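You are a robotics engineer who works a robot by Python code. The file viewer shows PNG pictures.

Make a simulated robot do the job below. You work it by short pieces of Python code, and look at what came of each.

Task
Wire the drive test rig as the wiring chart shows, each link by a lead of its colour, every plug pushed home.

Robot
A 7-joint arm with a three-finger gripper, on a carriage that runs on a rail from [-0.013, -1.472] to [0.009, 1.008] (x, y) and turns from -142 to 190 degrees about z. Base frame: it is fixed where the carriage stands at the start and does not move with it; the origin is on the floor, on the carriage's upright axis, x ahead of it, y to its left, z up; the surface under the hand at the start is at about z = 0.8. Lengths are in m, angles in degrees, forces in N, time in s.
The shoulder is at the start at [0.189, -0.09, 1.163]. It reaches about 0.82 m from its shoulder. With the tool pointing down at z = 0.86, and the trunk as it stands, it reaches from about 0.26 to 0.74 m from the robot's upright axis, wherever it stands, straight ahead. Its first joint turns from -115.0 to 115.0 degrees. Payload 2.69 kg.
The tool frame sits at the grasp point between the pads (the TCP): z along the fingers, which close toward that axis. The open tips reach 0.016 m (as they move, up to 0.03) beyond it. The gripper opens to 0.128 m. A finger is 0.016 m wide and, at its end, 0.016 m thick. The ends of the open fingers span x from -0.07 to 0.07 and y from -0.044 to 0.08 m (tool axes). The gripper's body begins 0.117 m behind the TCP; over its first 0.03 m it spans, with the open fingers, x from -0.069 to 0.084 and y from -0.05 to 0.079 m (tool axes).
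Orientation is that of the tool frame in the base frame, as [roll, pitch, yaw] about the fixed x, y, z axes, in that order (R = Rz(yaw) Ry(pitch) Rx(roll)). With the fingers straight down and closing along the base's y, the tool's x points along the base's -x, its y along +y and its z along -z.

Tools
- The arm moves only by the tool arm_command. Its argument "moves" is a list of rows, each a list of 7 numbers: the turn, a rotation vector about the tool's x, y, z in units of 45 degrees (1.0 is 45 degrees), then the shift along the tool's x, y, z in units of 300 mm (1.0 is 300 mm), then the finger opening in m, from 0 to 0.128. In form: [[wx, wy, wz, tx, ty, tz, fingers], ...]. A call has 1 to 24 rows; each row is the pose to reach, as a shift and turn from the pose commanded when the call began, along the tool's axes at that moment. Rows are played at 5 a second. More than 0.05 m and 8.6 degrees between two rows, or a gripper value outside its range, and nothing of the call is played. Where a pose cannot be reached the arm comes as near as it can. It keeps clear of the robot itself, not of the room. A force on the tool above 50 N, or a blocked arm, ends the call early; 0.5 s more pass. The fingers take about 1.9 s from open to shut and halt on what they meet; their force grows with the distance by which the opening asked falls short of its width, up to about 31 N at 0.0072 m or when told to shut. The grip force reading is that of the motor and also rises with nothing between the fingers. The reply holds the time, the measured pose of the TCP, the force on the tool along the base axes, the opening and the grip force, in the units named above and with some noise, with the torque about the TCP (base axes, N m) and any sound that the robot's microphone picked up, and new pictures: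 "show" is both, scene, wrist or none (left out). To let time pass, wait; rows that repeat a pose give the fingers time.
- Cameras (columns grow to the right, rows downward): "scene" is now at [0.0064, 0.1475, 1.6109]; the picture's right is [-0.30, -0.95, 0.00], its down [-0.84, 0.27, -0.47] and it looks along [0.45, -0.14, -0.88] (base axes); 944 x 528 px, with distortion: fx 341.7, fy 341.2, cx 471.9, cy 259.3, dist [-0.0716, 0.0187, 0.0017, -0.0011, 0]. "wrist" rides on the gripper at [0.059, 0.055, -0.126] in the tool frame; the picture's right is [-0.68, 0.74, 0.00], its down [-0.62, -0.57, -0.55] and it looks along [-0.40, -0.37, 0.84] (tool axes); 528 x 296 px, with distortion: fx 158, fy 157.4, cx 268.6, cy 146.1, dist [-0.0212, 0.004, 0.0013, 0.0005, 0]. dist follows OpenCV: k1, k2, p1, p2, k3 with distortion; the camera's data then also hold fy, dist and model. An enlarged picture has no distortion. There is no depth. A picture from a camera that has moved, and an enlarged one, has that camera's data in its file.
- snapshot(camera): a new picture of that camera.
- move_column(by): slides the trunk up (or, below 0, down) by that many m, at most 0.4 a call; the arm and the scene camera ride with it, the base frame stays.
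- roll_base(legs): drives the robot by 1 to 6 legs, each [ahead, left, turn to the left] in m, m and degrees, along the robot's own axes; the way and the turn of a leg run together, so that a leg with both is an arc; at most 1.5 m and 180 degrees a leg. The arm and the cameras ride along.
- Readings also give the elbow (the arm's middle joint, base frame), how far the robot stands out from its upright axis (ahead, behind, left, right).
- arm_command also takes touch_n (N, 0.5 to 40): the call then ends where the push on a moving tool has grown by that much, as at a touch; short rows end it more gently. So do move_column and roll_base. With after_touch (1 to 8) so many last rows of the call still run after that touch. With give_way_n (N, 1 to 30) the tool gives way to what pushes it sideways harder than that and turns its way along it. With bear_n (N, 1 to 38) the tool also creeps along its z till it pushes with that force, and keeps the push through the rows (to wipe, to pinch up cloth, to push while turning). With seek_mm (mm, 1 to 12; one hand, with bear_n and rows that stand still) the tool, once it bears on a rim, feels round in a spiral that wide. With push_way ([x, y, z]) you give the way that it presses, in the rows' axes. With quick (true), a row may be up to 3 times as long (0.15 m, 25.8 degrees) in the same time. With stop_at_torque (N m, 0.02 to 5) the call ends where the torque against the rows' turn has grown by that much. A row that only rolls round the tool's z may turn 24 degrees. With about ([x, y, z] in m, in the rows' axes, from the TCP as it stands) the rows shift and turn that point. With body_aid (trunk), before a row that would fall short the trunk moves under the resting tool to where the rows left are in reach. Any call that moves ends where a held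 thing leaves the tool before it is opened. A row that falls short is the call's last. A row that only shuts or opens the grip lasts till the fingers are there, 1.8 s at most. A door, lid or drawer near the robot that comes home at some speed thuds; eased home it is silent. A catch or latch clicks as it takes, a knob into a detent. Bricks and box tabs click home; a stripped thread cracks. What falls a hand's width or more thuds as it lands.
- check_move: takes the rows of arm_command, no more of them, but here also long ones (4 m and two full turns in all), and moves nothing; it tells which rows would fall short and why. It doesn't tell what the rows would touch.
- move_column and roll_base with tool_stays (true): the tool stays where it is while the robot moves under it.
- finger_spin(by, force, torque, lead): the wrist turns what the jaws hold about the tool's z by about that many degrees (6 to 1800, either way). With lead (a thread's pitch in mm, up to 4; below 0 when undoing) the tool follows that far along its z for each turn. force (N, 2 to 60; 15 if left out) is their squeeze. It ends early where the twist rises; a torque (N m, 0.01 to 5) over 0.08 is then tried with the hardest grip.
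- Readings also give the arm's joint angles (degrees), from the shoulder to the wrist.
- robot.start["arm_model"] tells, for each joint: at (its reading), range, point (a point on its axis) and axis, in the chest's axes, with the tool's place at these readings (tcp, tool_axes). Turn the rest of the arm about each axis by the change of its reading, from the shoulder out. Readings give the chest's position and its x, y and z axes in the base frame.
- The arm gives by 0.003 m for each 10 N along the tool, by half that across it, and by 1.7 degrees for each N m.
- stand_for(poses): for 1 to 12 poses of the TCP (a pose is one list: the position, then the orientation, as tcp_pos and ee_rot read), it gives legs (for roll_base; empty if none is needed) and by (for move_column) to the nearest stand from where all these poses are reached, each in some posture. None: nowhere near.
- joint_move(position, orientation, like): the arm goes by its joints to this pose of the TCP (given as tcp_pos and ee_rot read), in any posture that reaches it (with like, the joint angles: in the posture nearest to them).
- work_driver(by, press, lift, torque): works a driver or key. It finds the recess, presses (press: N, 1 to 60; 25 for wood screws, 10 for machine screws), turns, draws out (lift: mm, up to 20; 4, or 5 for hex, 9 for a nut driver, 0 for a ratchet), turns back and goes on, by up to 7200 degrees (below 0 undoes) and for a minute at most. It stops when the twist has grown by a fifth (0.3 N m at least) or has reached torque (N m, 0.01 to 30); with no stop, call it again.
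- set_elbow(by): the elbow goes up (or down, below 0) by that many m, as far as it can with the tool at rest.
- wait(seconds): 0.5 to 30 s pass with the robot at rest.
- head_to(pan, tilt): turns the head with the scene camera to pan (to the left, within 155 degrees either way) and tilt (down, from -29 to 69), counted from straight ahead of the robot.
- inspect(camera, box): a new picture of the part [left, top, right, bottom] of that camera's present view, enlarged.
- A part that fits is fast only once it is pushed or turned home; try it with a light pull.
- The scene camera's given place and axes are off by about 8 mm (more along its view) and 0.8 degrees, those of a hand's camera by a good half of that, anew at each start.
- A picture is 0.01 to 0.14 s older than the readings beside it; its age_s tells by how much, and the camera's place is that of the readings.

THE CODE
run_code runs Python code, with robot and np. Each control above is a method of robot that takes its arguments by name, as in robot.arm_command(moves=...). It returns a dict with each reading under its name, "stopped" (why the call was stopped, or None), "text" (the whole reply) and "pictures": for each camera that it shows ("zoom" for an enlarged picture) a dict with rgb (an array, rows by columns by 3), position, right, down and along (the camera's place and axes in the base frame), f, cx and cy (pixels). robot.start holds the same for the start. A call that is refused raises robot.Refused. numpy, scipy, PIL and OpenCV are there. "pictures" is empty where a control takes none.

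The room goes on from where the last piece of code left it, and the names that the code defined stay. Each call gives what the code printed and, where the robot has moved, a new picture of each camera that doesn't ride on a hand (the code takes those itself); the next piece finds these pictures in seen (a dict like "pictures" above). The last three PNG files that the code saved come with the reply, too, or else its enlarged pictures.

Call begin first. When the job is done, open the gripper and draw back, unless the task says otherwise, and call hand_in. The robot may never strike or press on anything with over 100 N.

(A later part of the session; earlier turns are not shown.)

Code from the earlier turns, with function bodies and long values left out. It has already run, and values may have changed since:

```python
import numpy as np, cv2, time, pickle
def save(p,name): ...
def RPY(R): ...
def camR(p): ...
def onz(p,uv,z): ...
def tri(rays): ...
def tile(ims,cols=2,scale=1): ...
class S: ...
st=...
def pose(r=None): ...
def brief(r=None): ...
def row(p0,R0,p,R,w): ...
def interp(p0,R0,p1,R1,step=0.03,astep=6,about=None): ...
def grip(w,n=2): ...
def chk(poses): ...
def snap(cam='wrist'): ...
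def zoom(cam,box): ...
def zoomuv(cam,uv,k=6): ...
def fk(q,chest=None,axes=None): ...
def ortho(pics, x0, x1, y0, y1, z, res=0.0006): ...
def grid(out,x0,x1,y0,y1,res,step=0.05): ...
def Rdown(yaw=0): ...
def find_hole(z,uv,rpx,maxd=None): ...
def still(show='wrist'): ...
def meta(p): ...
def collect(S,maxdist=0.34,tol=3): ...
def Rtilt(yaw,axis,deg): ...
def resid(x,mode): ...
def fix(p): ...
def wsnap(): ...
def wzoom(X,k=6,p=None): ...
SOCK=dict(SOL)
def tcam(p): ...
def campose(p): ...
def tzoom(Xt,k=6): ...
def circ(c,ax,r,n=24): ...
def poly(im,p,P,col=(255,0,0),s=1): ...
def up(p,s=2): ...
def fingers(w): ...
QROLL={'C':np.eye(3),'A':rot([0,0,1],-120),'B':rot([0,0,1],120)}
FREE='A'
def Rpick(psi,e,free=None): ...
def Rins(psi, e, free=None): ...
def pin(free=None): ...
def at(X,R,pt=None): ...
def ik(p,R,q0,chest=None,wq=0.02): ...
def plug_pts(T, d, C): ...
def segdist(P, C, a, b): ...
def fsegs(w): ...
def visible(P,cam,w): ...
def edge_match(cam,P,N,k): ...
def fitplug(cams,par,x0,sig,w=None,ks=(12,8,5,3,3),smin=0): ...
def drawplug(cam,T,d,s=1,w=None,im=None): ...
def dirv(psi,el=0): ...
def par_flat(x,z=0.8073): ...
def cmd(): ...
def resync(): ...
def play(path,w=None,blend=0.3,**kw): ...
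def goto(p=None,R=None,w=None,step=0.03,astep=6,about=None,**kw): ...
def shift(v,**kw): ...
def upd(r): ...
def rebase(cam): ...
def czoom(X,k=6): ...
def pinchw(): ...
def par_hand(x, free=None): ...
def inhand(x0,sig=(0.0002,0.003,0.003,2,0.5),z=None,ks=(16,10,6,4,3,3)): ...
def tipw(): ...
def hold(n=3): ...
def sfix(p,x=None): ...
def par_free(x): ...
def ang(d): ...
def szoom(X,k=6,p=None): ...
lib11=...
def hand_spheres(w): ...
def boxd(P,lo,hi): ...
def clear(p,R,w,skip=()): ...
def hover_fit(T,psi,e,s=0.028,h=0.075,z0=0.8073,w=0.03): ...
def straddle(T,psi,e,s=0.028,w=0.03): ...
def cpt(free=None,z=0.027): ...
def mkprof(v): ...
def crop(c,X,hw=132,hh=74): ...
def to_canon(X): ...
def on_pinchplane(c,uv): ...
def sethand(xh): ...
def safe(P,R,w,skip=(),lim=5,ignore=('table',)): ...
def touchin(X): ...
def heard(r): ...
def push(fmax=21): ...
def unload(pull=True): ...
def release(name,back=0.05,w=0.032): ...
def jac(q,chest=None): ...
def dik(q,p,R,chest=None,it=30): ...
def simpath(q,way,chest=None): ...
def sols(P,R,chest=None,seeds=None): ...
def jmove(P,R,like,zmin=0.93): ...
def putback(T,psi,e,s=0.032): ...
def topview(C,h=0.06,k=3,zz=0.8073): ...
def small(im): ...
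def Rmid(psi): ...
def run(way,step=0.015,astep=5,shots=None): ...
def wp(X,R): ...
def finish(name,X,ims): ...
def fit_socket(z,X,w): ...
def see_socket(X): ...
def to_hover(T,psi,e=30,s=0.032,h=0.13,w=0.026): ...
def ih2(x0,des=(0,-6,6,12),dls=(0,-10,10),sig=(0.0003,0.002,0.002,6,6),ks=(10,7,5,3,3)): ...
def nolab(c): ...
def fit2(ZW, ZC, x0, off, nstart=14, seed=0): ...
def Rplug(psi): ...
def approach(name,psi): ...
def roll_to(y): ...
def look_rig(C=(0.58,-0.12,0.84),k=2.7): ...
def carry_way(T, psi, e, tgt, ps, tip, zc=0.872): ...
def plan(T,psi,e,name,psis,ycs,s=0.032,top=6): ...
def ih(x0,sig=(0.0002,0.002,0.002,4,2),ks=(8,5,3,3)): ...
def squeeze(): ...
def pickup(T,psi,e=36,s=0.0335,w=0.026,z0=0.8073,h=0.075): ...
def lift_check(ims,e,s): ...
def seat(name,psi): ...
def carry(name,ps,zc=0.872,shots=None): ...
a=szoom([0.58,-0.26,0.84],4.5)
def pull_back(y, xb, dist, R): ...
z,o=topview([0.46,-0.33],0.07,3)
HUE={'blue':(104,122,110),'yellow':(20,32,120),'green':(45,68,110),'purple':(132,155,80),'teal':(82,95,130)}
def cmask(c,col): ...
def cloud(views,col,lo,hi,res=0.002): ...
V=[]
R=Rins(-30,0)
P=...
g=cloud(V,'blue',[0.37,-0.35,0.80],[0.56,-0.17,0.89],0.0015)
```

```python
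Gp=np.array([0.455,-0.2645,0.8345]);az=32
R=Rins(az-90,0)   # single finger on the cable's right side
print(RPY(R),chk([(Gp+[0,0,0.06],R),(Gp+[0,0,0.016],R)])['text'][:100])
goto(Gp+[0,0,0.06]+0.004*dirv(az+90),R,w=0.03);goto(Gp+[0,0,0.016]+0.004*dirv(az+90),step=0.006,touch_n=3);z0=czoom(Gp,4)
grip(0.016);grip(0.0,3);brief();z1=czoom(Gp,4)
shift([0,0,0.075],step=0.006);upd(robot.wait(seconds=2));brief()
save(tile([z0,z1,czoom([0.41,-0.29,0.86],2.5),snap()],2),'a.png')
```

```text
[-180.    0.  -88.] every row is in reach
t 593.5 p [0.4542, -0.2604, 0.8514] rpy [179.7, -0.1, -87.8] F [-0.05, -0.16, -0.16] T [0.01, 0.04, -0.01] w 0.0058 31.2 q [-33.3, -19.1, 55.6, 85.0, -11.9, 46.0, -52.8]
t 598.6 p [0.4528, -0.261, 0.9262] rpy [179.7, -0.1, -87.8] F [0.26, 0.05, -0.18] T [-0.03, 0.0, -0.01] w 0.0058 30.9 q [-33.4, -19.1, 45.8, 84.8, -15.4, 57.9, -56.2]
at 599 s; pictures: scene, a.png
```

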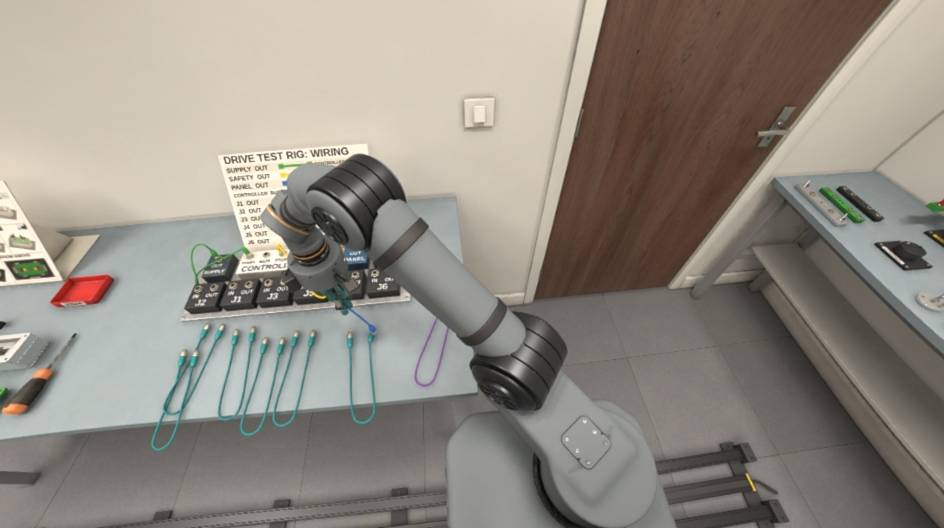

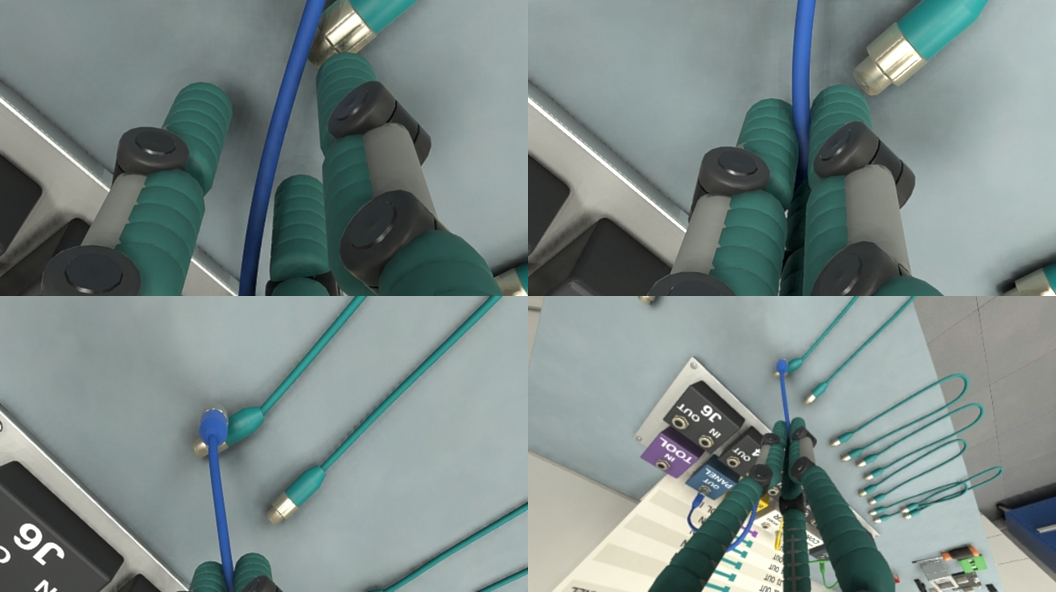

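```python
zs_=szoom([0.42,-0.31,0.86],6);zw=czoom([0.41,-0.30,0.86],3)
g=cloud([[zs_],[zw]],'blue',[0.38,-0.36,0.80],[0.47,-0.25,0.92],0.0012)
for z_ in np.arange(0.82,0.915,0.01):
    s=g[np.abs(g[:,2]-z_)<0.002]
    if len(s): print(round(z_,3),np.median(s,0),s.std(0)[:2],len(s))
save(tile([crop(zs_,[0.42,-0.31,0.86],264,148),zw],2),'a.png')
```

```text
0.82 [ 0.4328 -0.3072  0.8204] [0.0043 0.0051] 385
0.83 [ 0.4292 -0.3096  0.83  ] [0.0048 0.0047] 445
0.84 [ 0.4268 -0.3096  0.8408] [0.0047 0.0043] 556
0.85 [ 0.4256 -0.3108  0.8504] [0.0051 0.0046] 381
0.86 [ 0.4244 -0.3096  0.86  ] [0.0064 0.0062] 341
0.87 [ 0.4256 -0.3072  0.8702] [0.0082 0.0086] 440
0.88 [ 0.4292 -0.3012  0.8804] [0.0095 0.0104] 345
0.89 [ 0.4316 -0.2964  0.89  ] [0.0104 0.0115] 349
0.9 [ 0.434  -0.2904  0.8996] [0.0105 0.0117] 377
0.91 [ 0.4346 -0.2868  0.9104] [0.01   0.0112] 140
at 599 s; pictures: a.png
```

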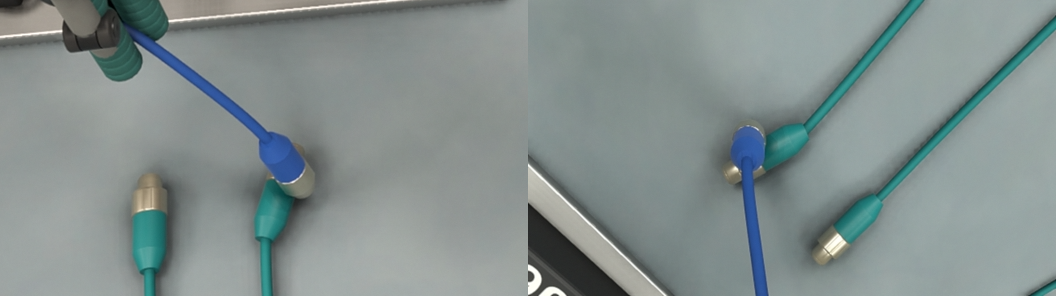

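```python
shift([0.078,-0.072,0],step=0.006);upd(robot.wait(seconds=2));z0=czoom([0.49,-0.38,0.84],3)
p0=st.cp.copy();dd=-dirv(-45)
path=[(p0+[0,0,-0.005*k],st.cR) for k in range(1,7)]
path+=[(p0+[0,0,-0.032-0.043*(1-np.cos(a))]+0.05*np.sin(a)*dd,st.cR) for a in np.radians(np.linspace(6,90,16))]
play(path,blend=0);hold();z1=czoom([0.48,-0.36,0.81],3);brief()
grip(0.03);shift([0,0,0.06],step=0.01);upd(robot.wait(seconds=2))
z,o=topview([0.47,-0.35],0.07,3)
save(tile([z0,z1,z,o[:296]],2),'a.png')
```

```text
t 610.1 p [0.4963, -0.2985, 0.8521] rpy [179.7, -0.1, -87.8] F [0.06, -0.15, -0.11] T [0.02, -0.01, 0.04] w 0.0058 30.5 q [-28.8, -17.8, 56.2, 83.7, -12.2, 46.9, -58.9]
at 615 s; pictures: scene, a.png
```

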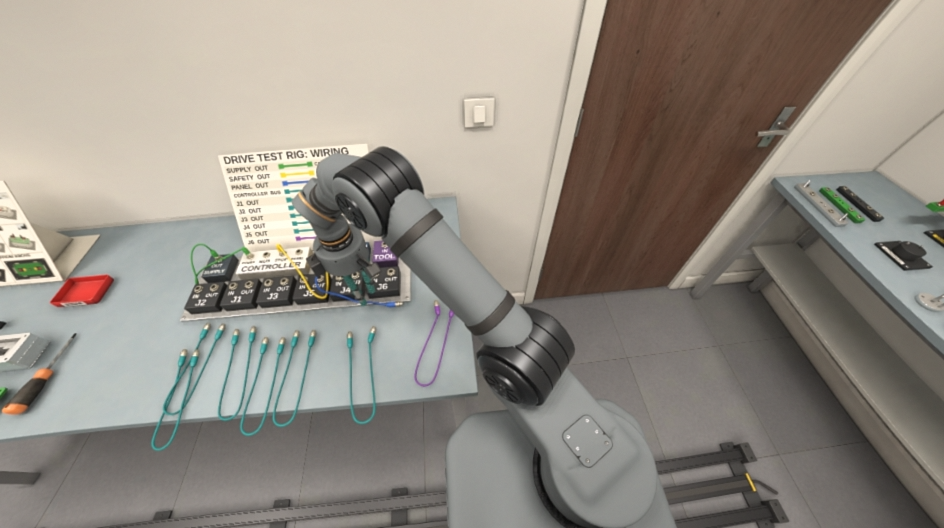

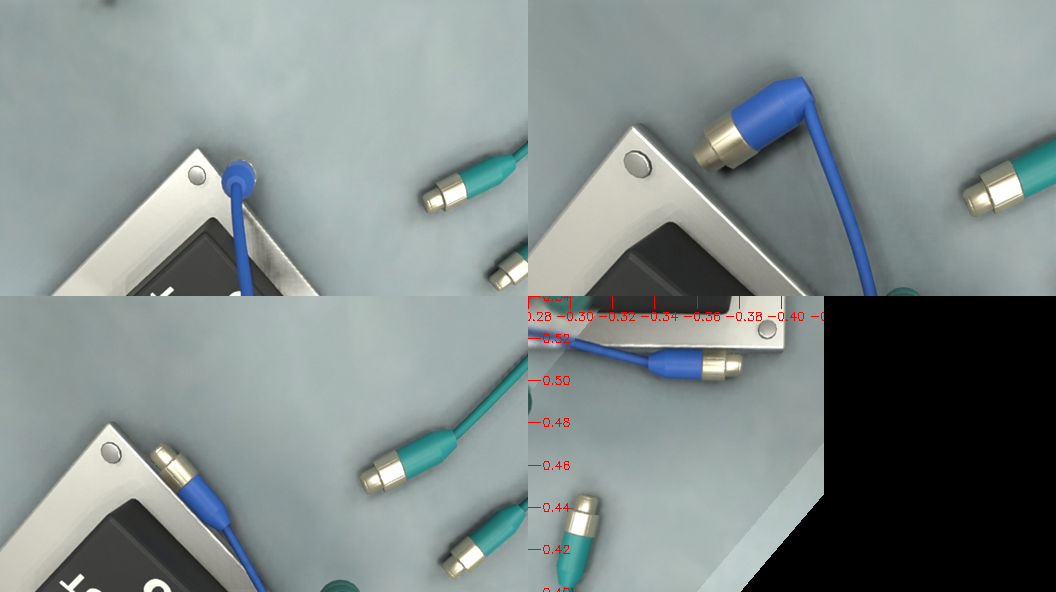

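```python
goto([0.47,-0.40,1.02],Rins(-60,0),w=0.026)
r=upd(robot.roll_base(legs=[[0,0.25,0]],tool_stays=True));resync();brief()
goto([0.50,-0.50,1.03]);roll_to(-0.22);brief()
T=np.array([0.507,-0.381,0.8073]);psi=-92;e=44;s=0.036;R=Rpick(psi,e);P=at(T-s*dirv(psi)+[0,0,0.0045],R);print(clear(P,R,0.026))
tip=par_hand([0,-0.0035,s,e,0])[0];R2=Rpick(-67,e);P2=at(T-s*dirv(psi)+[-0.028,0,0.0045],R2)
print(chk([(P+[0,0,0.12],R),(P,R),(P2,R2)]+carry_way(T,-67,e,SOCK['CPANEL'],-105,tip,0.92)+[(at(SOCK['CPANEL']-[0,0,0.015],Rins(-105,e),tip),Rins(-105,e))])['text'][:300])
save(np.zeros((8,8,3)),'a.png')
```

```text
t 622.6 p [0.4716, -0.4002, 1.0225] rpy [-179.8, 0.0, -90.1] F [-0.2, 0.2, -0.3] T [-0.03, 0.03, -0.01] w 0.0256 0.1 q [3.3, -13.8, 6.3, 127.1, -14.4, 54.1, -94.5]
[-0.0033, -0.2234, -0.8]
t 626.0 p [0.498, -0.2963, 1.031] rpy [-179.8, 0.0, -90.2] F [0.1, -0.4, 0.9] T [0.0, -0.01, -0.01] w 0.0256 0.1 q [15.3, -11.3, 10.6, 118.5, -15.9, 59.3, -110.6]
{'table': (5, 0), 'plate': (-1, 0), 'front': (-3, 0)}
every row is in reach
at 626 s; pictures: scene, a.png
```

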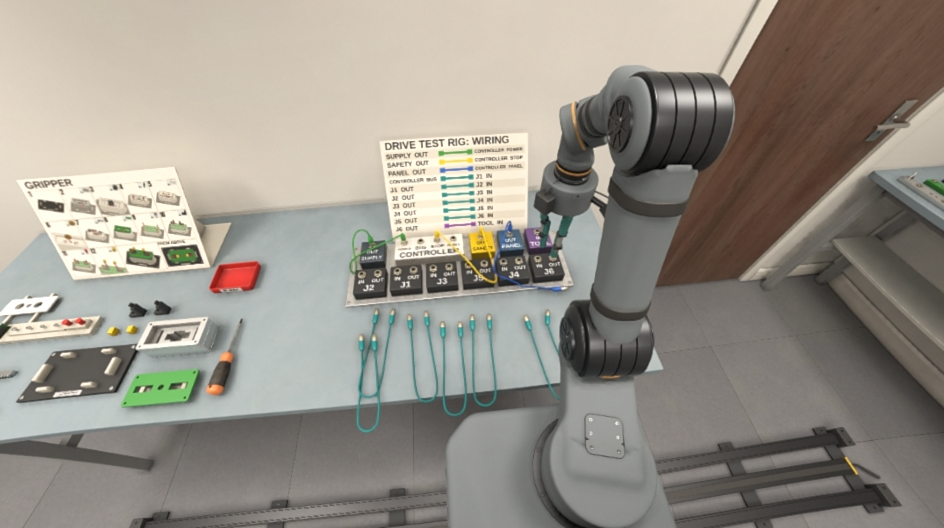

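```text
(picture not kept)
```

```python
R=Rpick(-78,e);goto(at(T-s*dirv(-92)+[0,0,0.14],R),R,astep=7)
goto(at(T-s*dirv(-92)+[-0.01,0,0.085],R),R);hold(2)
z=czoom(T-0.022*dirv(-92),5);x,nn,q=fitplug([z],par_flat,[T[0],T[1],-92],[0.005,0.005,10],0.026);print(x,nn,q);ims=[drawplug(z,*par_flat(x),w=0.026)]
assert q>0.7 and nn>30
T,d=par_flat(x);Cc=T-0.030*d;Pp=Cc-0.005*dirv(-78)
print(clear(at(Pp+[0,0,0.0105],R),R,0.026))
goto(at(Pp+[0,0,0.03],R),R,step=0.01,blend=0);hold(2);ims.append(drawplug(czoom(T-0.015*d,5),T,d,w=0.026))
shift([0,0,-0.028],step=0.001,touch_n=2.5,blend=0);print(pinchw());ims.append(drawplug(czoom(T-0.015*d,5),T,d,w=0.026))
save(tile(ims+[snap()],2),'a.png')
```

```text
[  0.5089  -0.3794 -91.3382] 91 0.9340659340659341
{'table': (11, 0), 'plate': (5, 0), 'front': (2, 0)}
STOPPED: stopped in row 4: the force on the tool changed by as much as was aske
[ 0.5088 -0.3454  0.8359]
at 633 s; pictures: scene, a.png
```

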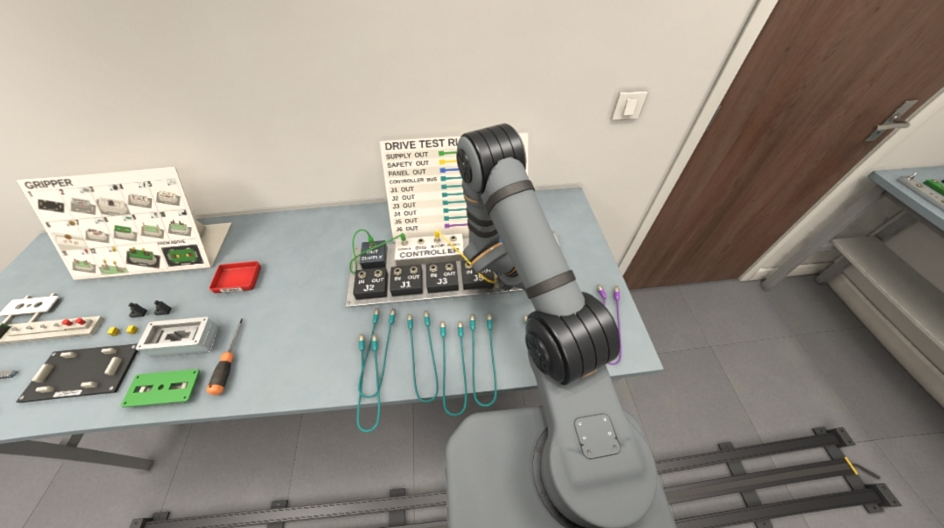

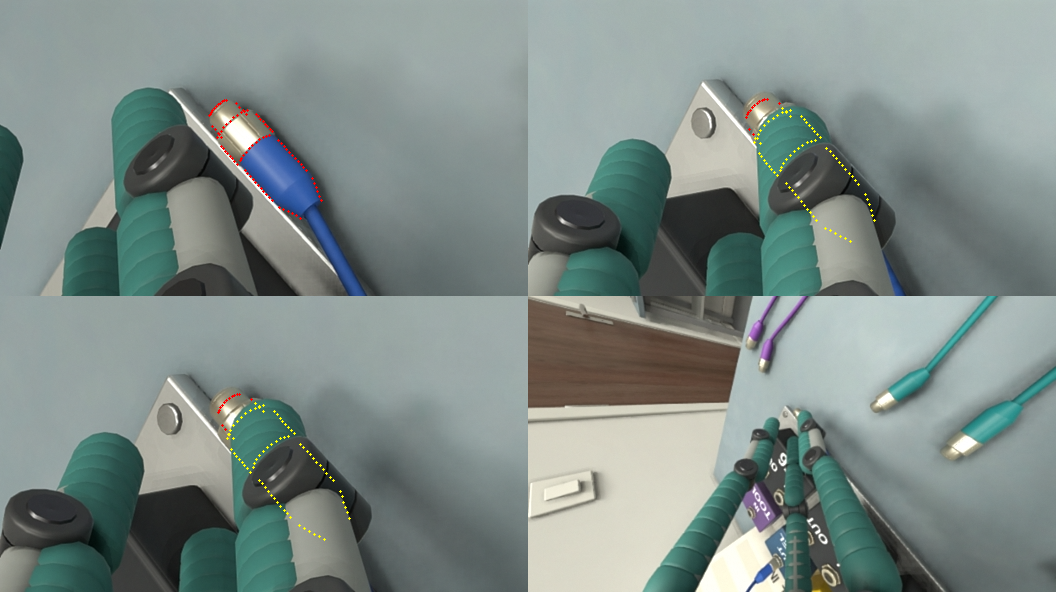

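```python
lib11=lib11.replace("S=hand_spheres(w);P=S[:,:3]@R.T+p;r=S[:,3];out={}","S=hand_spheres(w);P=S[:,:3]@R.T+p;r=S[:,3];out={};PR=P.copy();PR[:,0]+=0.0101*(0.18-P[:,1])").replace("boxd(P,[0.52,-0.405,0.8],[0.735,0.23,0.806])","boxd(PR,[0.521,-0.405,0.8],[0.738,0.23,0.806])").replace("boxd(P,[0.541,-0.378,0.8],[0.618,0.205,0.843])","boxd(PR,[0.541,-0.378,0.8],[0.618,0.205,0.842])").replace("boxd(P,[0.635,-0.37,0.8],[0.72,0.192,0.843])","boxd(PR,[0.637,-0.37,0.8],[0.72,0.192,0.842])");exec(lib11)
shift([0,0,0.008],step=0.004)
R=Rpick(-60,e);Fp=T-0.021*d+[0.0158,0,0]   # end centre of the plate-side finger
Pp=Fp-0.020*dirv(30)-0.005*dirv(-60);print(clear(at(Pp+[0,0,0.0105],R),R,0.03))
goto(at(Pp+[0,0,0.035],R),R,w=0.03,step=0.006,astep=3,about=pin(),blend=0)
shift([0,0,-0.033],step=0.001,touch_n=2.5,blend=0);print(pinchw());ims=[drawplug(czoom(T-0.015*d,5),T,d,w=0.03)]
if pinchw()[2]<0.8205:
    shift([0,0,0.0008],blend=0);shift(-0.024*dirv(15),step=0.002,touch_n=5,blend=0);hold();ims.append(czoom(pinchw()+0.012*dirv(-60),5))
    shift([0,0,-0.012],step=0.001,touch_n=2.5,blend=0);print(pinchw());hold();ims.append(czoom(pinchw()+0.012*dirv(-60),5))
save(tile(ims,2),'a.png')
```

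```text
{'table': (10, 0), 'plate': (4, 0), 'front': (7, 0)}
STOPPED: stopped in row 3: the force on the tool changed by as much as was aske
[ 0.5055 -0.3624  0.8402]
at 637 s; pictures: scene, a.png
```

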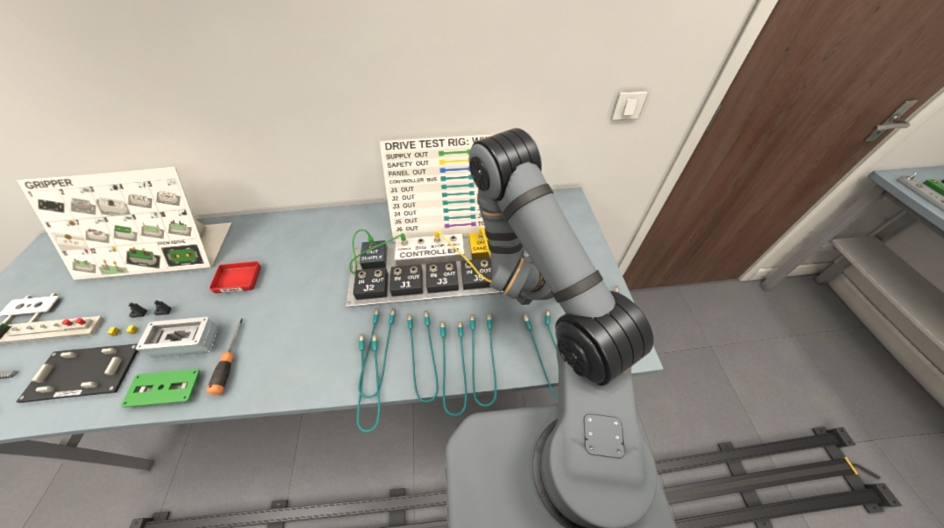

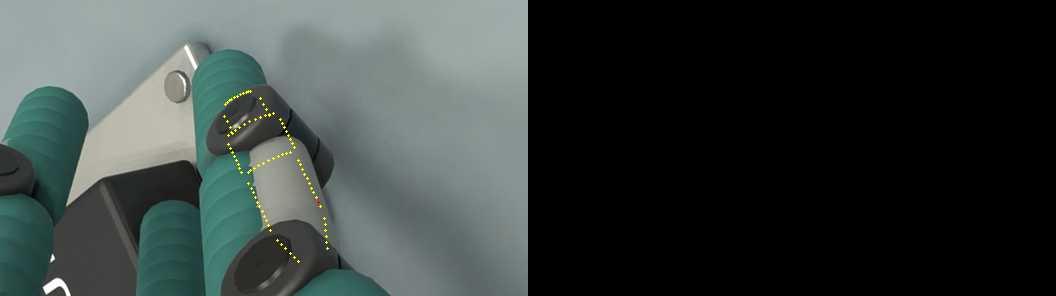

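```python
def wrench(n=6):
    F=[];Tq=[]
    for i in range(n):
        r=hold(2);F.append(r.get('mean force',r['force']));Tq.append(r['torque'])
    return np.mean(F,0),np.mean(Tq,0)
print(wrench(3))
for i in range(3):
    play([(st.cp+[0,0,-0.0015],st.cR)]*2,blend=0);F,Tq=wrench(4);print(pinchw(),F,Tq,'line point',st.cp+np.cross(F,Tq)/max(F@F,1e-6))
    if np.linalg.norm(F)>3: break
brief();print(fk(st.r['joint angles'])[2])
save(szoom([0.5,-0.25,0.87],4),'a.png')
```

```text
(array([-0.6567, -0.2233,  0.0833]), array([-0.02,  0.01,  0.  ]))
[ 0.5055 -0.3624  0.8387] [-0.0725  0.0175 -0.0275] [-0.005   0.0125  0.0125] line point [ 0.5895 -0.1886  0.7305]
[ 0.5055 -0.3624  0.8372] [0.0725 0.03   0.03  ] [-0.0125 -0.015   0.    ] line point [ 0.5643 -0.4069  0.7576]
[ 0.5055 -0.3624  0.8357] [-0.04    0.0325 -0.0225] [-0.0175 -0.005   0.005 ] line point [ 0.5163 -0.1661  1.1002]
t 646.0 p [0.5, -0.3549, 0.8564] rpy [-152.3, -38.6, -100.1] F [-0.59, 0.04, -0.36] T [-0.04, 0.0, 0.05] w 0.03 0.0 q [16.0, -42.8, 56.8, 143.3, -127.8, 59.5, 40.5]
[[ 0.0584 -0.2255  1.054 ]
 [ 0.2085 -0.2714  1.134 ]
 [ 0.2085 -0.2714  1.154 ]
 [ 0.4422 -0.1583  1.2818]
 [ 0.4488 -0.1552  1.1997]
 [ 0.3997 -0.1788  1.0509]
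 [ 0.4251 -0.2226  1.0025]]
at 646 s; pictures: scene, a.png
```

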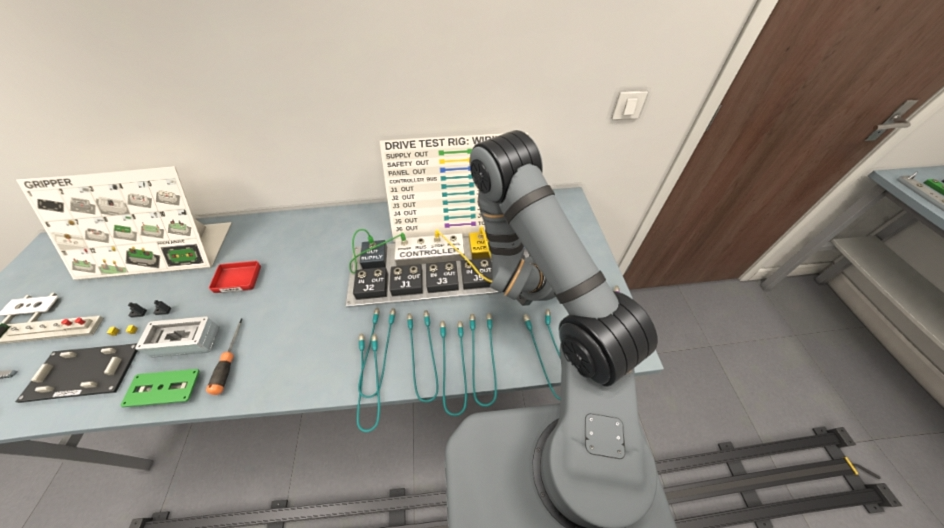

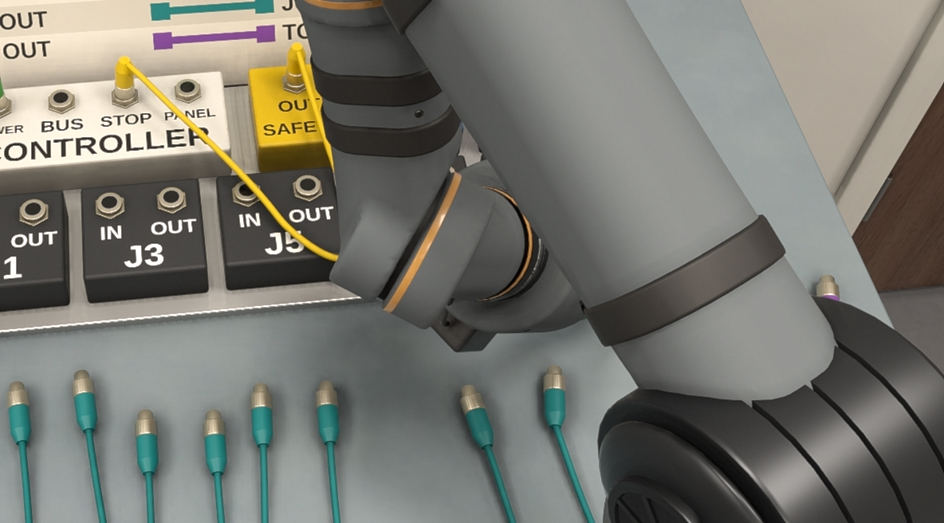

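```python
def touchdown(dist,touch=2.5,step=0.001,expect=None,dirn=(0,0,-1)):
    dirn=np.array(dirn,float);end=st.cp+dist*dirn
    for k in range(6):
        left=(end-st.cp)@dirn
        if left<0.0005: return False
        r=shift(left*dirn,step=step,touch_n=touch,blend=0)
        if not r['stopped']: return False
        if expect is not None and expect(): return True
        p=st.cp.copy();r=play([(p+0.002*dirn,st.cR)]*3,blend=0)
        if np.linalg.norm(r.get('mean force',r['force']))>1.3:
            play([(p,st.cR)]*2,blend=0);return True
        print('false touch')
    return True
touchdown(0.026);print(pinchw());ims=[drawplug(czoom(T-0.015*d,5),T,d,w=0.03)]
if pinchw()[2]<0.8205:
    shift([0,0,0.0008],blend=0);shift(-0.024*dirv(15),step=0.002,touch_n=5,blend=0);hold();ims.append(czoom(pinchw()+0.012*dirv(-60),5))
    touchdown(0.013);print(pinchw());hold();ims.append(czoom(pinchw()+0.012*dirv(-60),5))
save(tile(ims,2),'a.png')
```

```text
STOPPED: stopped in row 17: the force on the tool changed by as much as was ask
[ 0.5054 -0.3626  0.8202]
STOPPED: stopped in row 13: the force on the tool changed by as much as was ask
[ 0.4824 -0.3687  0.8124]
at 660 s; pictures: scene, a.png
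```

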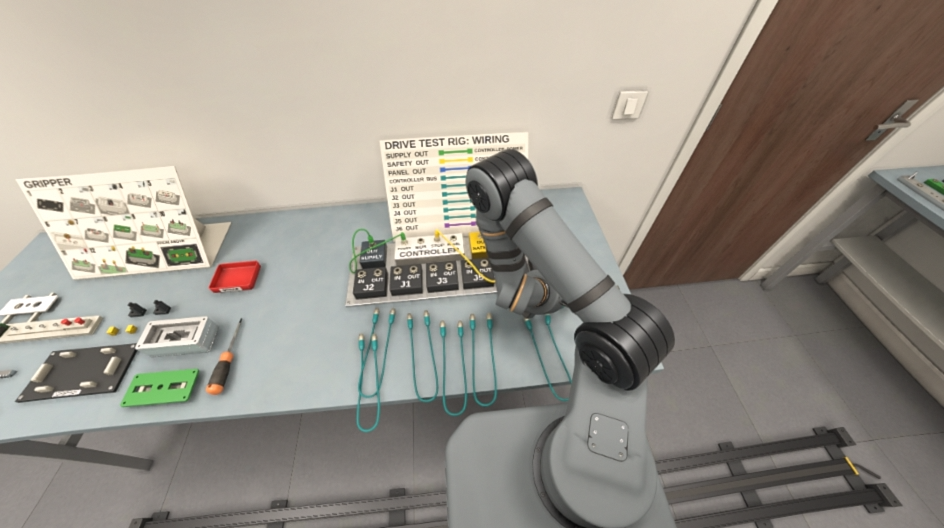

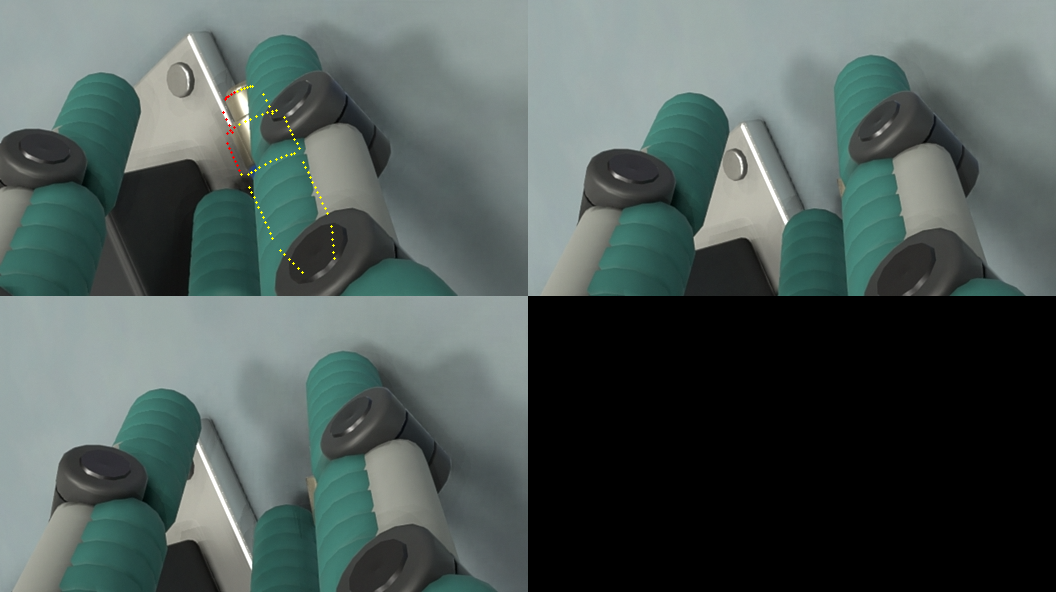

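```python
shift([0,0,0.03],step=0.006);shift([0.025,0,0.05]);upd(robot.wait(seconds=2))
z,o=topview([0.49,-0.35],0.06,4);save(np.hstack([z['rgb'],o[:296]]),'a.png')
```

```text
at 665 s; pictures: scene, a.png
```

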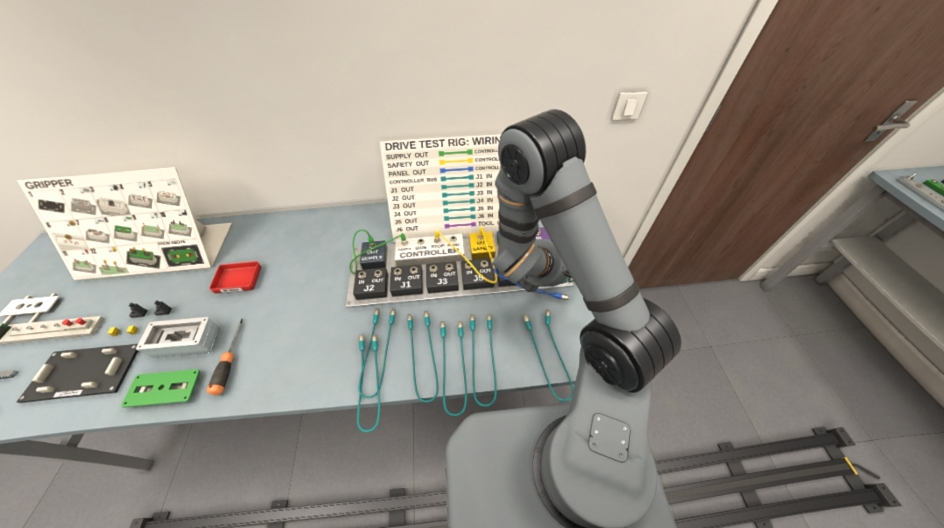

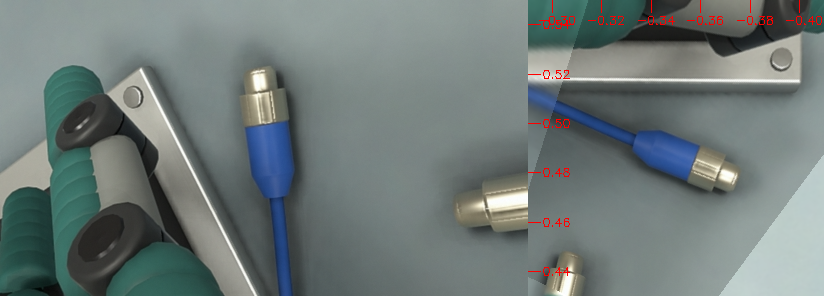

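```python
lib11=lib11.replace("0.23,0.806]","0.23,0.808]");exec(lib11)
x,nn,q=fitplug([z],par_flat,[0.477,-0.376,-110],[0.005,0.005,10],0.03);print(x,nn,q);T,d=par_flat(x)
for hp in (-110,-102,-95):
    for e_ in (38,42,46):
        R=Rpick(hp,e_);Pp=T-0.029*d-0.005*dirv(hp);print(hp,e_,clear(at(Pp+[0,0,0.0045],R),R,0.026))
save(np.zeros((8,8,3)),'a.png')
```

```text
[   0.4768   -0.3749 -111.4376] 90 0.9666666666666667
-110 38 {'table': (5, 0), 'plate': (1, 0), 'front': (0, 0)}
-110 42 {'table': (5, 0), 'plate': (1, 0), 'front': (2, 0)}
-110 46 {'table': (5, 0), 'plate': (1, 0), 'front': (4, 0)}
-102 38 {'table': (5, 0), 'plate': (1, 0), 'front': (6, 0)}
-102 42 {'table': (5, 0), 'plate': (1, 0), 'front': (8, 0)}
-102 46 {'table': (5, 0), 'plate': (2, 0), 'front': (9, 0)}
-95 38 {'table': (5, 0), 'plate': (2, 0), 'front': (11, 0)}
-95 42 {'table': (5, 0), 'plate': (2, 0), 'front': (11, 0)}
-95 46 {'table': (5, 0), 'plate': (2, 0), 'front': (12, 0)}
at 665 s; pictures: a.png
```

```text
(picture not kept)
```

```python
def straddle2(T,psi,hp,e,sc,w=0.026):
    # sc: contact distance from the tip; hp: hand azimuth
    d=dirv(psi);R=Rpick(hp,e);Pp=T-sc*d-0.005*dirv(hp)
    goto(at(Pp+[0,0,0.03],R),R,w=w,step=0.012,about=pin(),blend=0);goto(at(Pp+[0,0,0.02],R),R,step=0.005,blend=0)
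    touchdown(0.022,expect=lambda:pinchw()[2]<T[2]+0.0062);print('pinch rel',pinchw()-Pp)
    return drawplug(czoom(T-0.015*d,6),T,d,w=w)
e=40;hp=-103;R=Rpick(hp,e);Pp=T-0.029*d-0.005*dirv(hp)
c=chk([(at(Pp+[0,0,0.07],R),R),(at(Pp,R),R)]);print(c['text'][:200]);assert 'every row' in c['text']
goto(at(Pp+[0,0,0.08],R),R,w=0.026,about=pin());hold(2)
z=czoom(T-0.022*d,5);x2,nn,q=fitplug([z],par_flat,x,[0.005,0.005,10],0.026);print(x2,nn,q);ims=[drawplug(z,*par_flat(x2),w=0.026)]
assert q>0.7 and nn>30
T,d=par_flat(x2);ims.append(straddle2(T,x2[2],hp,e,0.030))
if abs(pinchw()[2]-0.812)<0.003: xh,ims=lift_check(ims,e,0.035)
brief();save(tile(ims,2),'a.png')
```

```text
every row is in reach
[   0.4771   -0.3746 -111.6217] 89 0.9438202247191011
STOPPED: stopped in row 7: the force on the tool changed by as much as was aske
pinch rel [0.0001 0.0013 0.0167]
t 672.4 p [0.4932, -0.3306, 0.8456] rpy [-149.3, -41.7, -145.1] F [-0.7, 0.2, 1.9] T [0.01, -0.01, 0.03] w 0.0253 0.0 q [9.5, -32.4, 65.9, 103.1, -66.6, 66.7, 0.9]
at 672 s; pictures: scene, a.png
```

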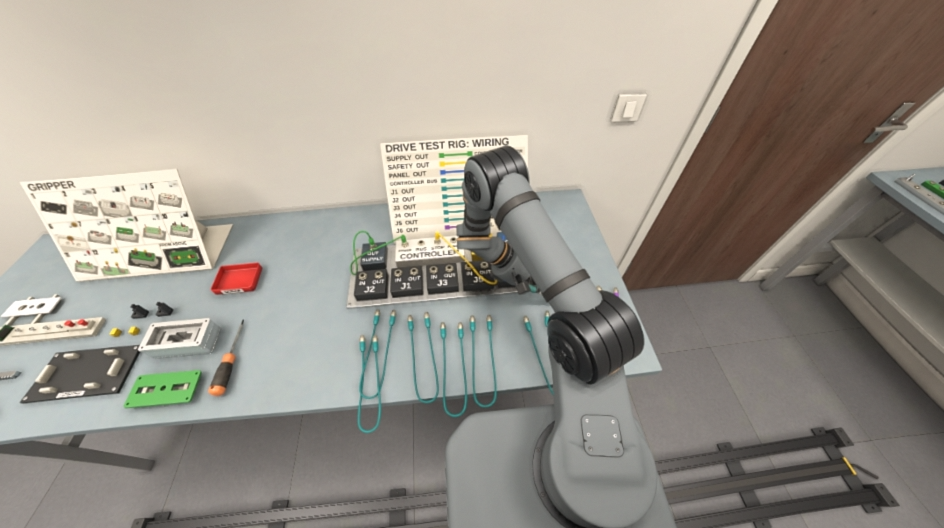

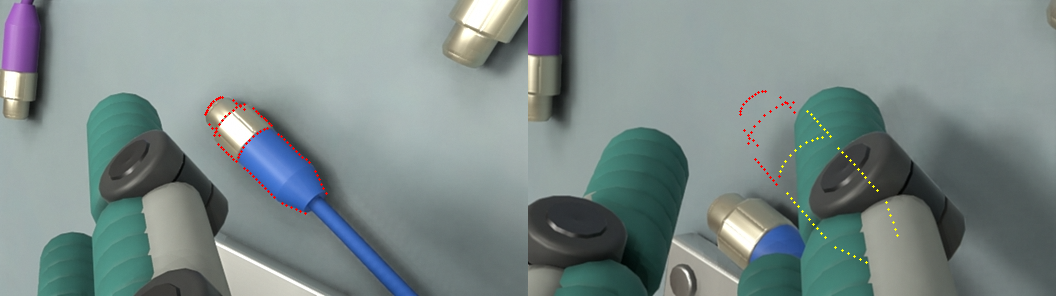

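```python
shift([0,0,0.03],step=0.006);R=Rpick(-95,58);goto(at([0.505,-0.35,0.895],R),R,about=pin());upd(robot.wait(seconds=2))
z,o=topview([0.495,-0.35],0.06,4);save(np.hstack([z['rgb'],o[:296]]),'a.png');brief()
```

```text
t 677.3 p [0.5059, -0.3472, 0.9178] rpy [-162.2, -27.4, -129.2] F [0.18, -0.04, 0.21] T [-0.02, 0.01, 0.0] w 0.0256 0.1 q [18.2, -33.7, 39.3, 120.8, -61.3, 49.5, -11.0]
at 677 s; pictures: scene, a.png
```

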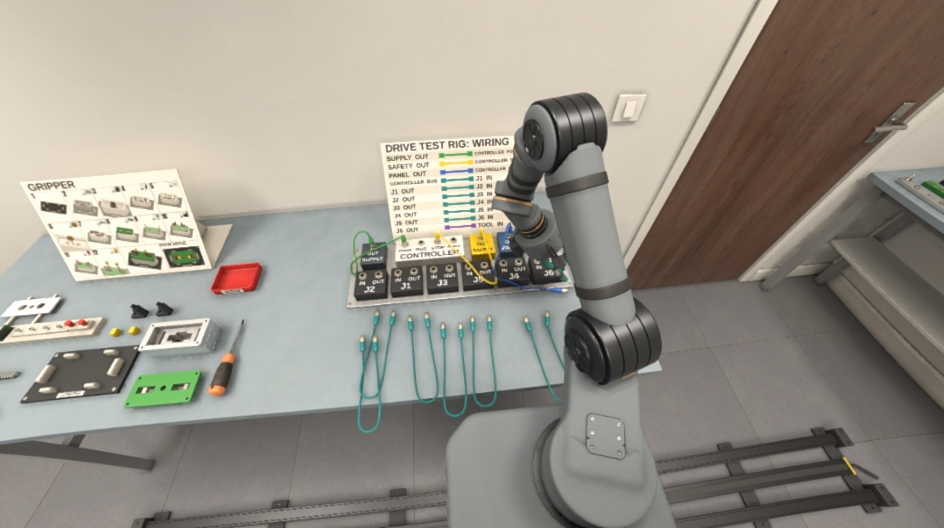

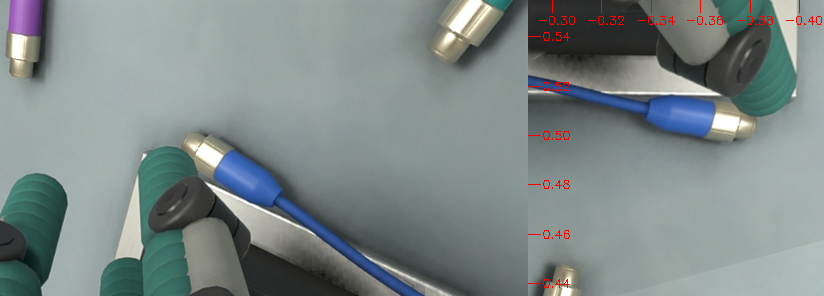

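```python
x,nn,q=fitplug([z],par_flat,[0.503,-0.383,-98],[0.005,0.005,10],0.026);print(x,nn,q);T,d=par_flat(x)
e=58;hp=-75;R=Rpick(hp,e);Fp=T-0.034*d+0.0168*dirv(x[2]+90);Pp=Fp-0.020*dirv(hp+90)-0.004*dirv(hp)
print(Fp,clear(at(Pp+[0,0,0.0125],R),R,0.03))
goto(at(Pp+[0,0,0.035],R),R,w=0.03,step=0.01,astep=4,about=pin(),blend=0)
touchdown(0.028);print(pinchw());ims=[drawplug(czoom(T-0.015*d,5),T,d,w=0.03)]
if pinchw()[2]<0.8215:
    shift([0,0,0.0008],blend=0);shift([-0.012,0,0],step=0.002,touch_n=5,blend=0);hold();ims.append(czoom(pinchw()+0.012*dirv(hp),5))
    shift([-0.012,0,0],step=0.002,touch_n=5,blend=0);hold();ims.append(czoom(pinchw()+0.012*dirv(hp),5))
save(tile(ims,2),'a.png')
```

```text
[  0.5039  -0.3816 -99.4661] 77 0.974025974025974
[ 0.5261 -0.3508  0.8073] {'table': (14, 0), 'plate': (6, 0), 'front': (-2, 0)}
STOPPED: stopped in row 1: the force on the tool changed by as much as was aske
[ 0.5048 -0.3527  0.8441]
at 681 s; pictures: scene, a.png
```

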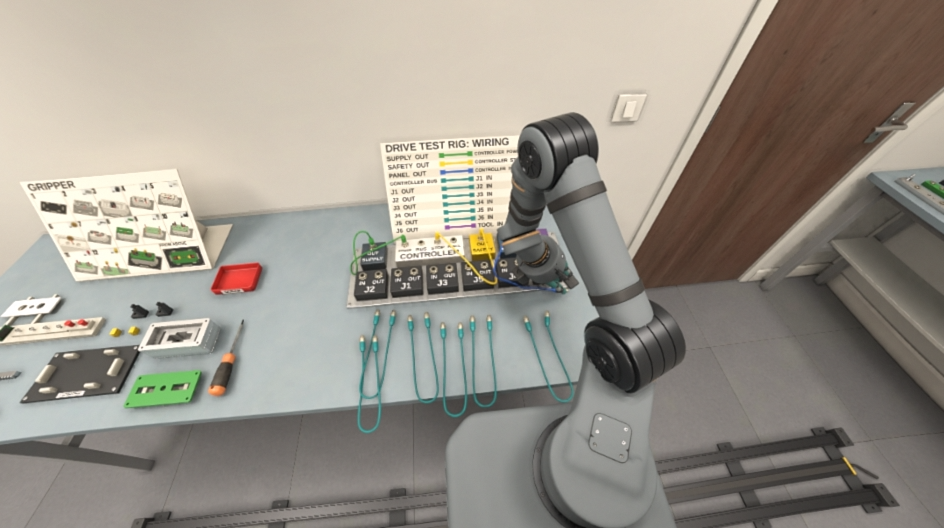

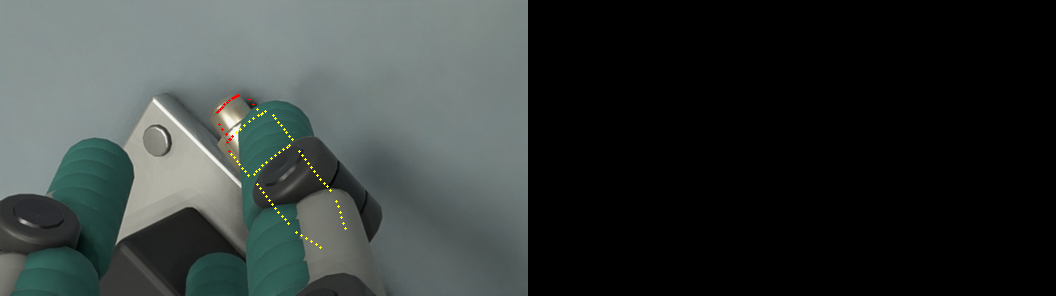

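```python
shift([-0.002,0,0.008],step=0.004)
hp=-58;e=55;R=Rpick(hp,e);Fp=T-0.034*d+0.0148*dirv(x[2]+90);Pp=Fp-0.020*dirv(hp+90)-0.004*dirv(hp)
cl=clear(at(Pp+[0,0,0.0125],R),R,0.03);print(Fp,cl);assert cl['front'][0]>=3
goto(at(Pp+[0,0,0.046],R),R,w=0.03,step=0.005,astep=4,about=pin(),blend=0)
touchdown(0.04);print(pinchw());ims=[drawplug(czoom(T-0.015*d,5),T,d,w=0.03)]
if pinchw()[2]<0.8215:
    shift([0,0,0.0008],blend=0);shift([-0.012,0,0],step=0.002,touch_n=5,blend=0);hold();ims.append(czoom(pinchw()+0.012*dirv(hp),5))
    shift([-0.012,0,0],step=0.002,touch_n=5,blend=0);hold();ims.append(czoom(pinchw()+0.012*dirv(hp),5))
save(tile(ims,2),'a.png')
```

```text
[ 0.5241 -0.3505  0.8073] {'table': (13, 0), 'plate': (5, 0), 'front': (6, 0)}
STOPPED: stopped in row 12: the force on the tool changed by as much as was ask
[ 0.505  -0.358   0.8208]
at 698 s; pictures: scene, a.png
```

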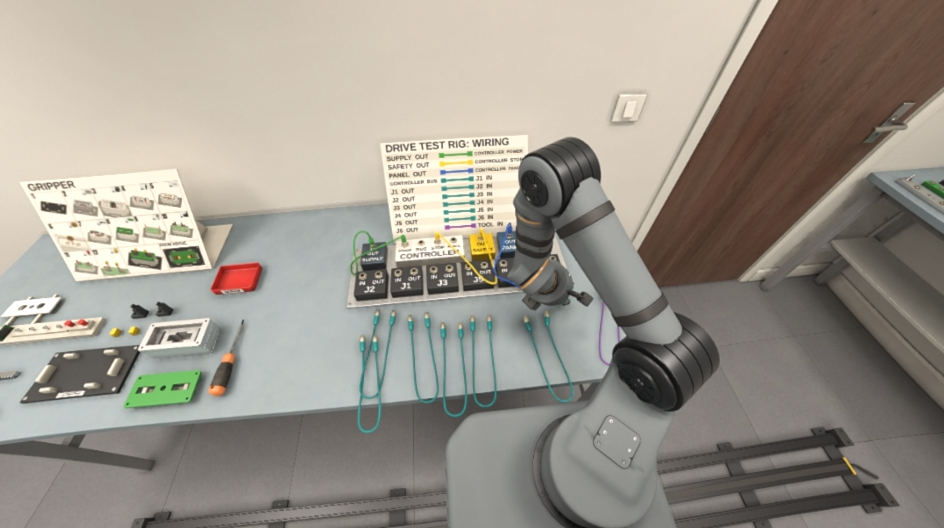

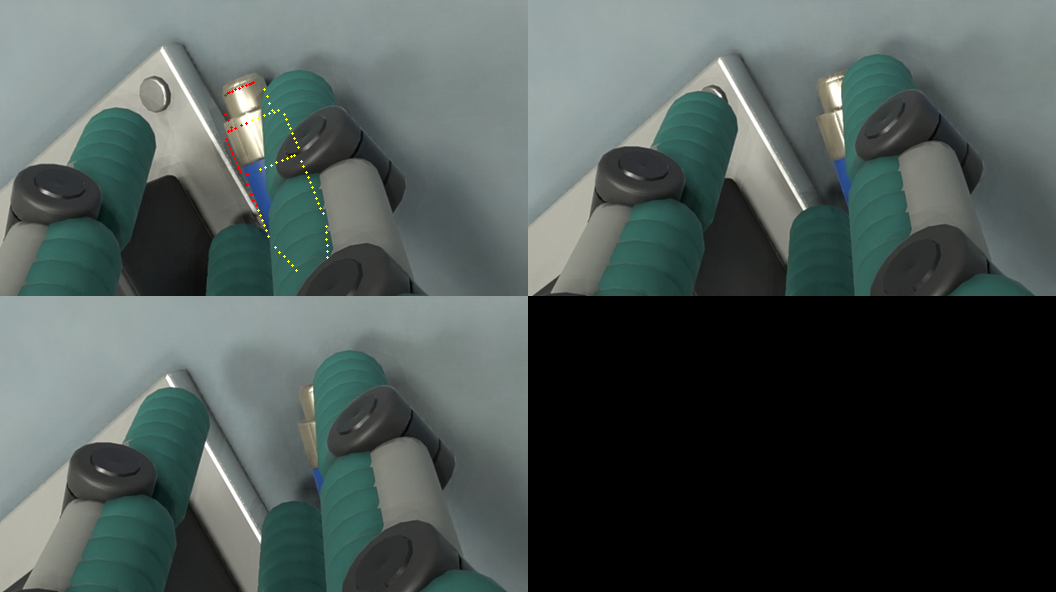

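```python
fpt=QROLL[FREE]@np.array([0.020,-0.0115,0.029]);Fw=st.cp+st.cR@fpt;print(Fw)
hp=-104;e=56;R=Rpick(hp,e);Fn=Fw+0.003*dirv(hp)+[0.001,0,0]
P=at(Fn,R,fpt);cl=clear(P-[0,0,0.009],R,0.03);print(cl);assert cl['front'][0]>=3
goto(P,R,about=fpt,astep=4,step=0.005,blend=0);hold();ims=[czoom(pinchw()+0.012*dirv(hp),5)]
z=ims[0];E=pinchw()+0.004*dirv(hp);T0=E+0.030*dirv(hp)+0.004*dirv(hp+90)
best=max((fitplug([z],par_flat,[T0[0]+dx,T0[1]+dy,hp-4],[0.005,0.005,8],0.03) for dx in (-0.004,0,0.004) for dy in (-0.004,0,0.004)),key=lambda o:o[1]*o[2]**2);print(best)
T,d=par_flat(best[0]);print('contact s',(T-E)@d,'lateral',np.cross(d,E-T)[2])
save(drawplug(z,T,d,2,w=0.03),'a.png')
```

```text
[ 0.4988 -0.3488  0.8142]
{'table': (6, 0), 'plate': (8, 0), 'front': (16, 0)}
(array([   0.4762,   -0.3746, -110.3088]), 51, 0.9215686274509803)
contact s 0.02478927169536532 lateral -0.006088111853896589
at 701 s; pictures: scene, a.png
```

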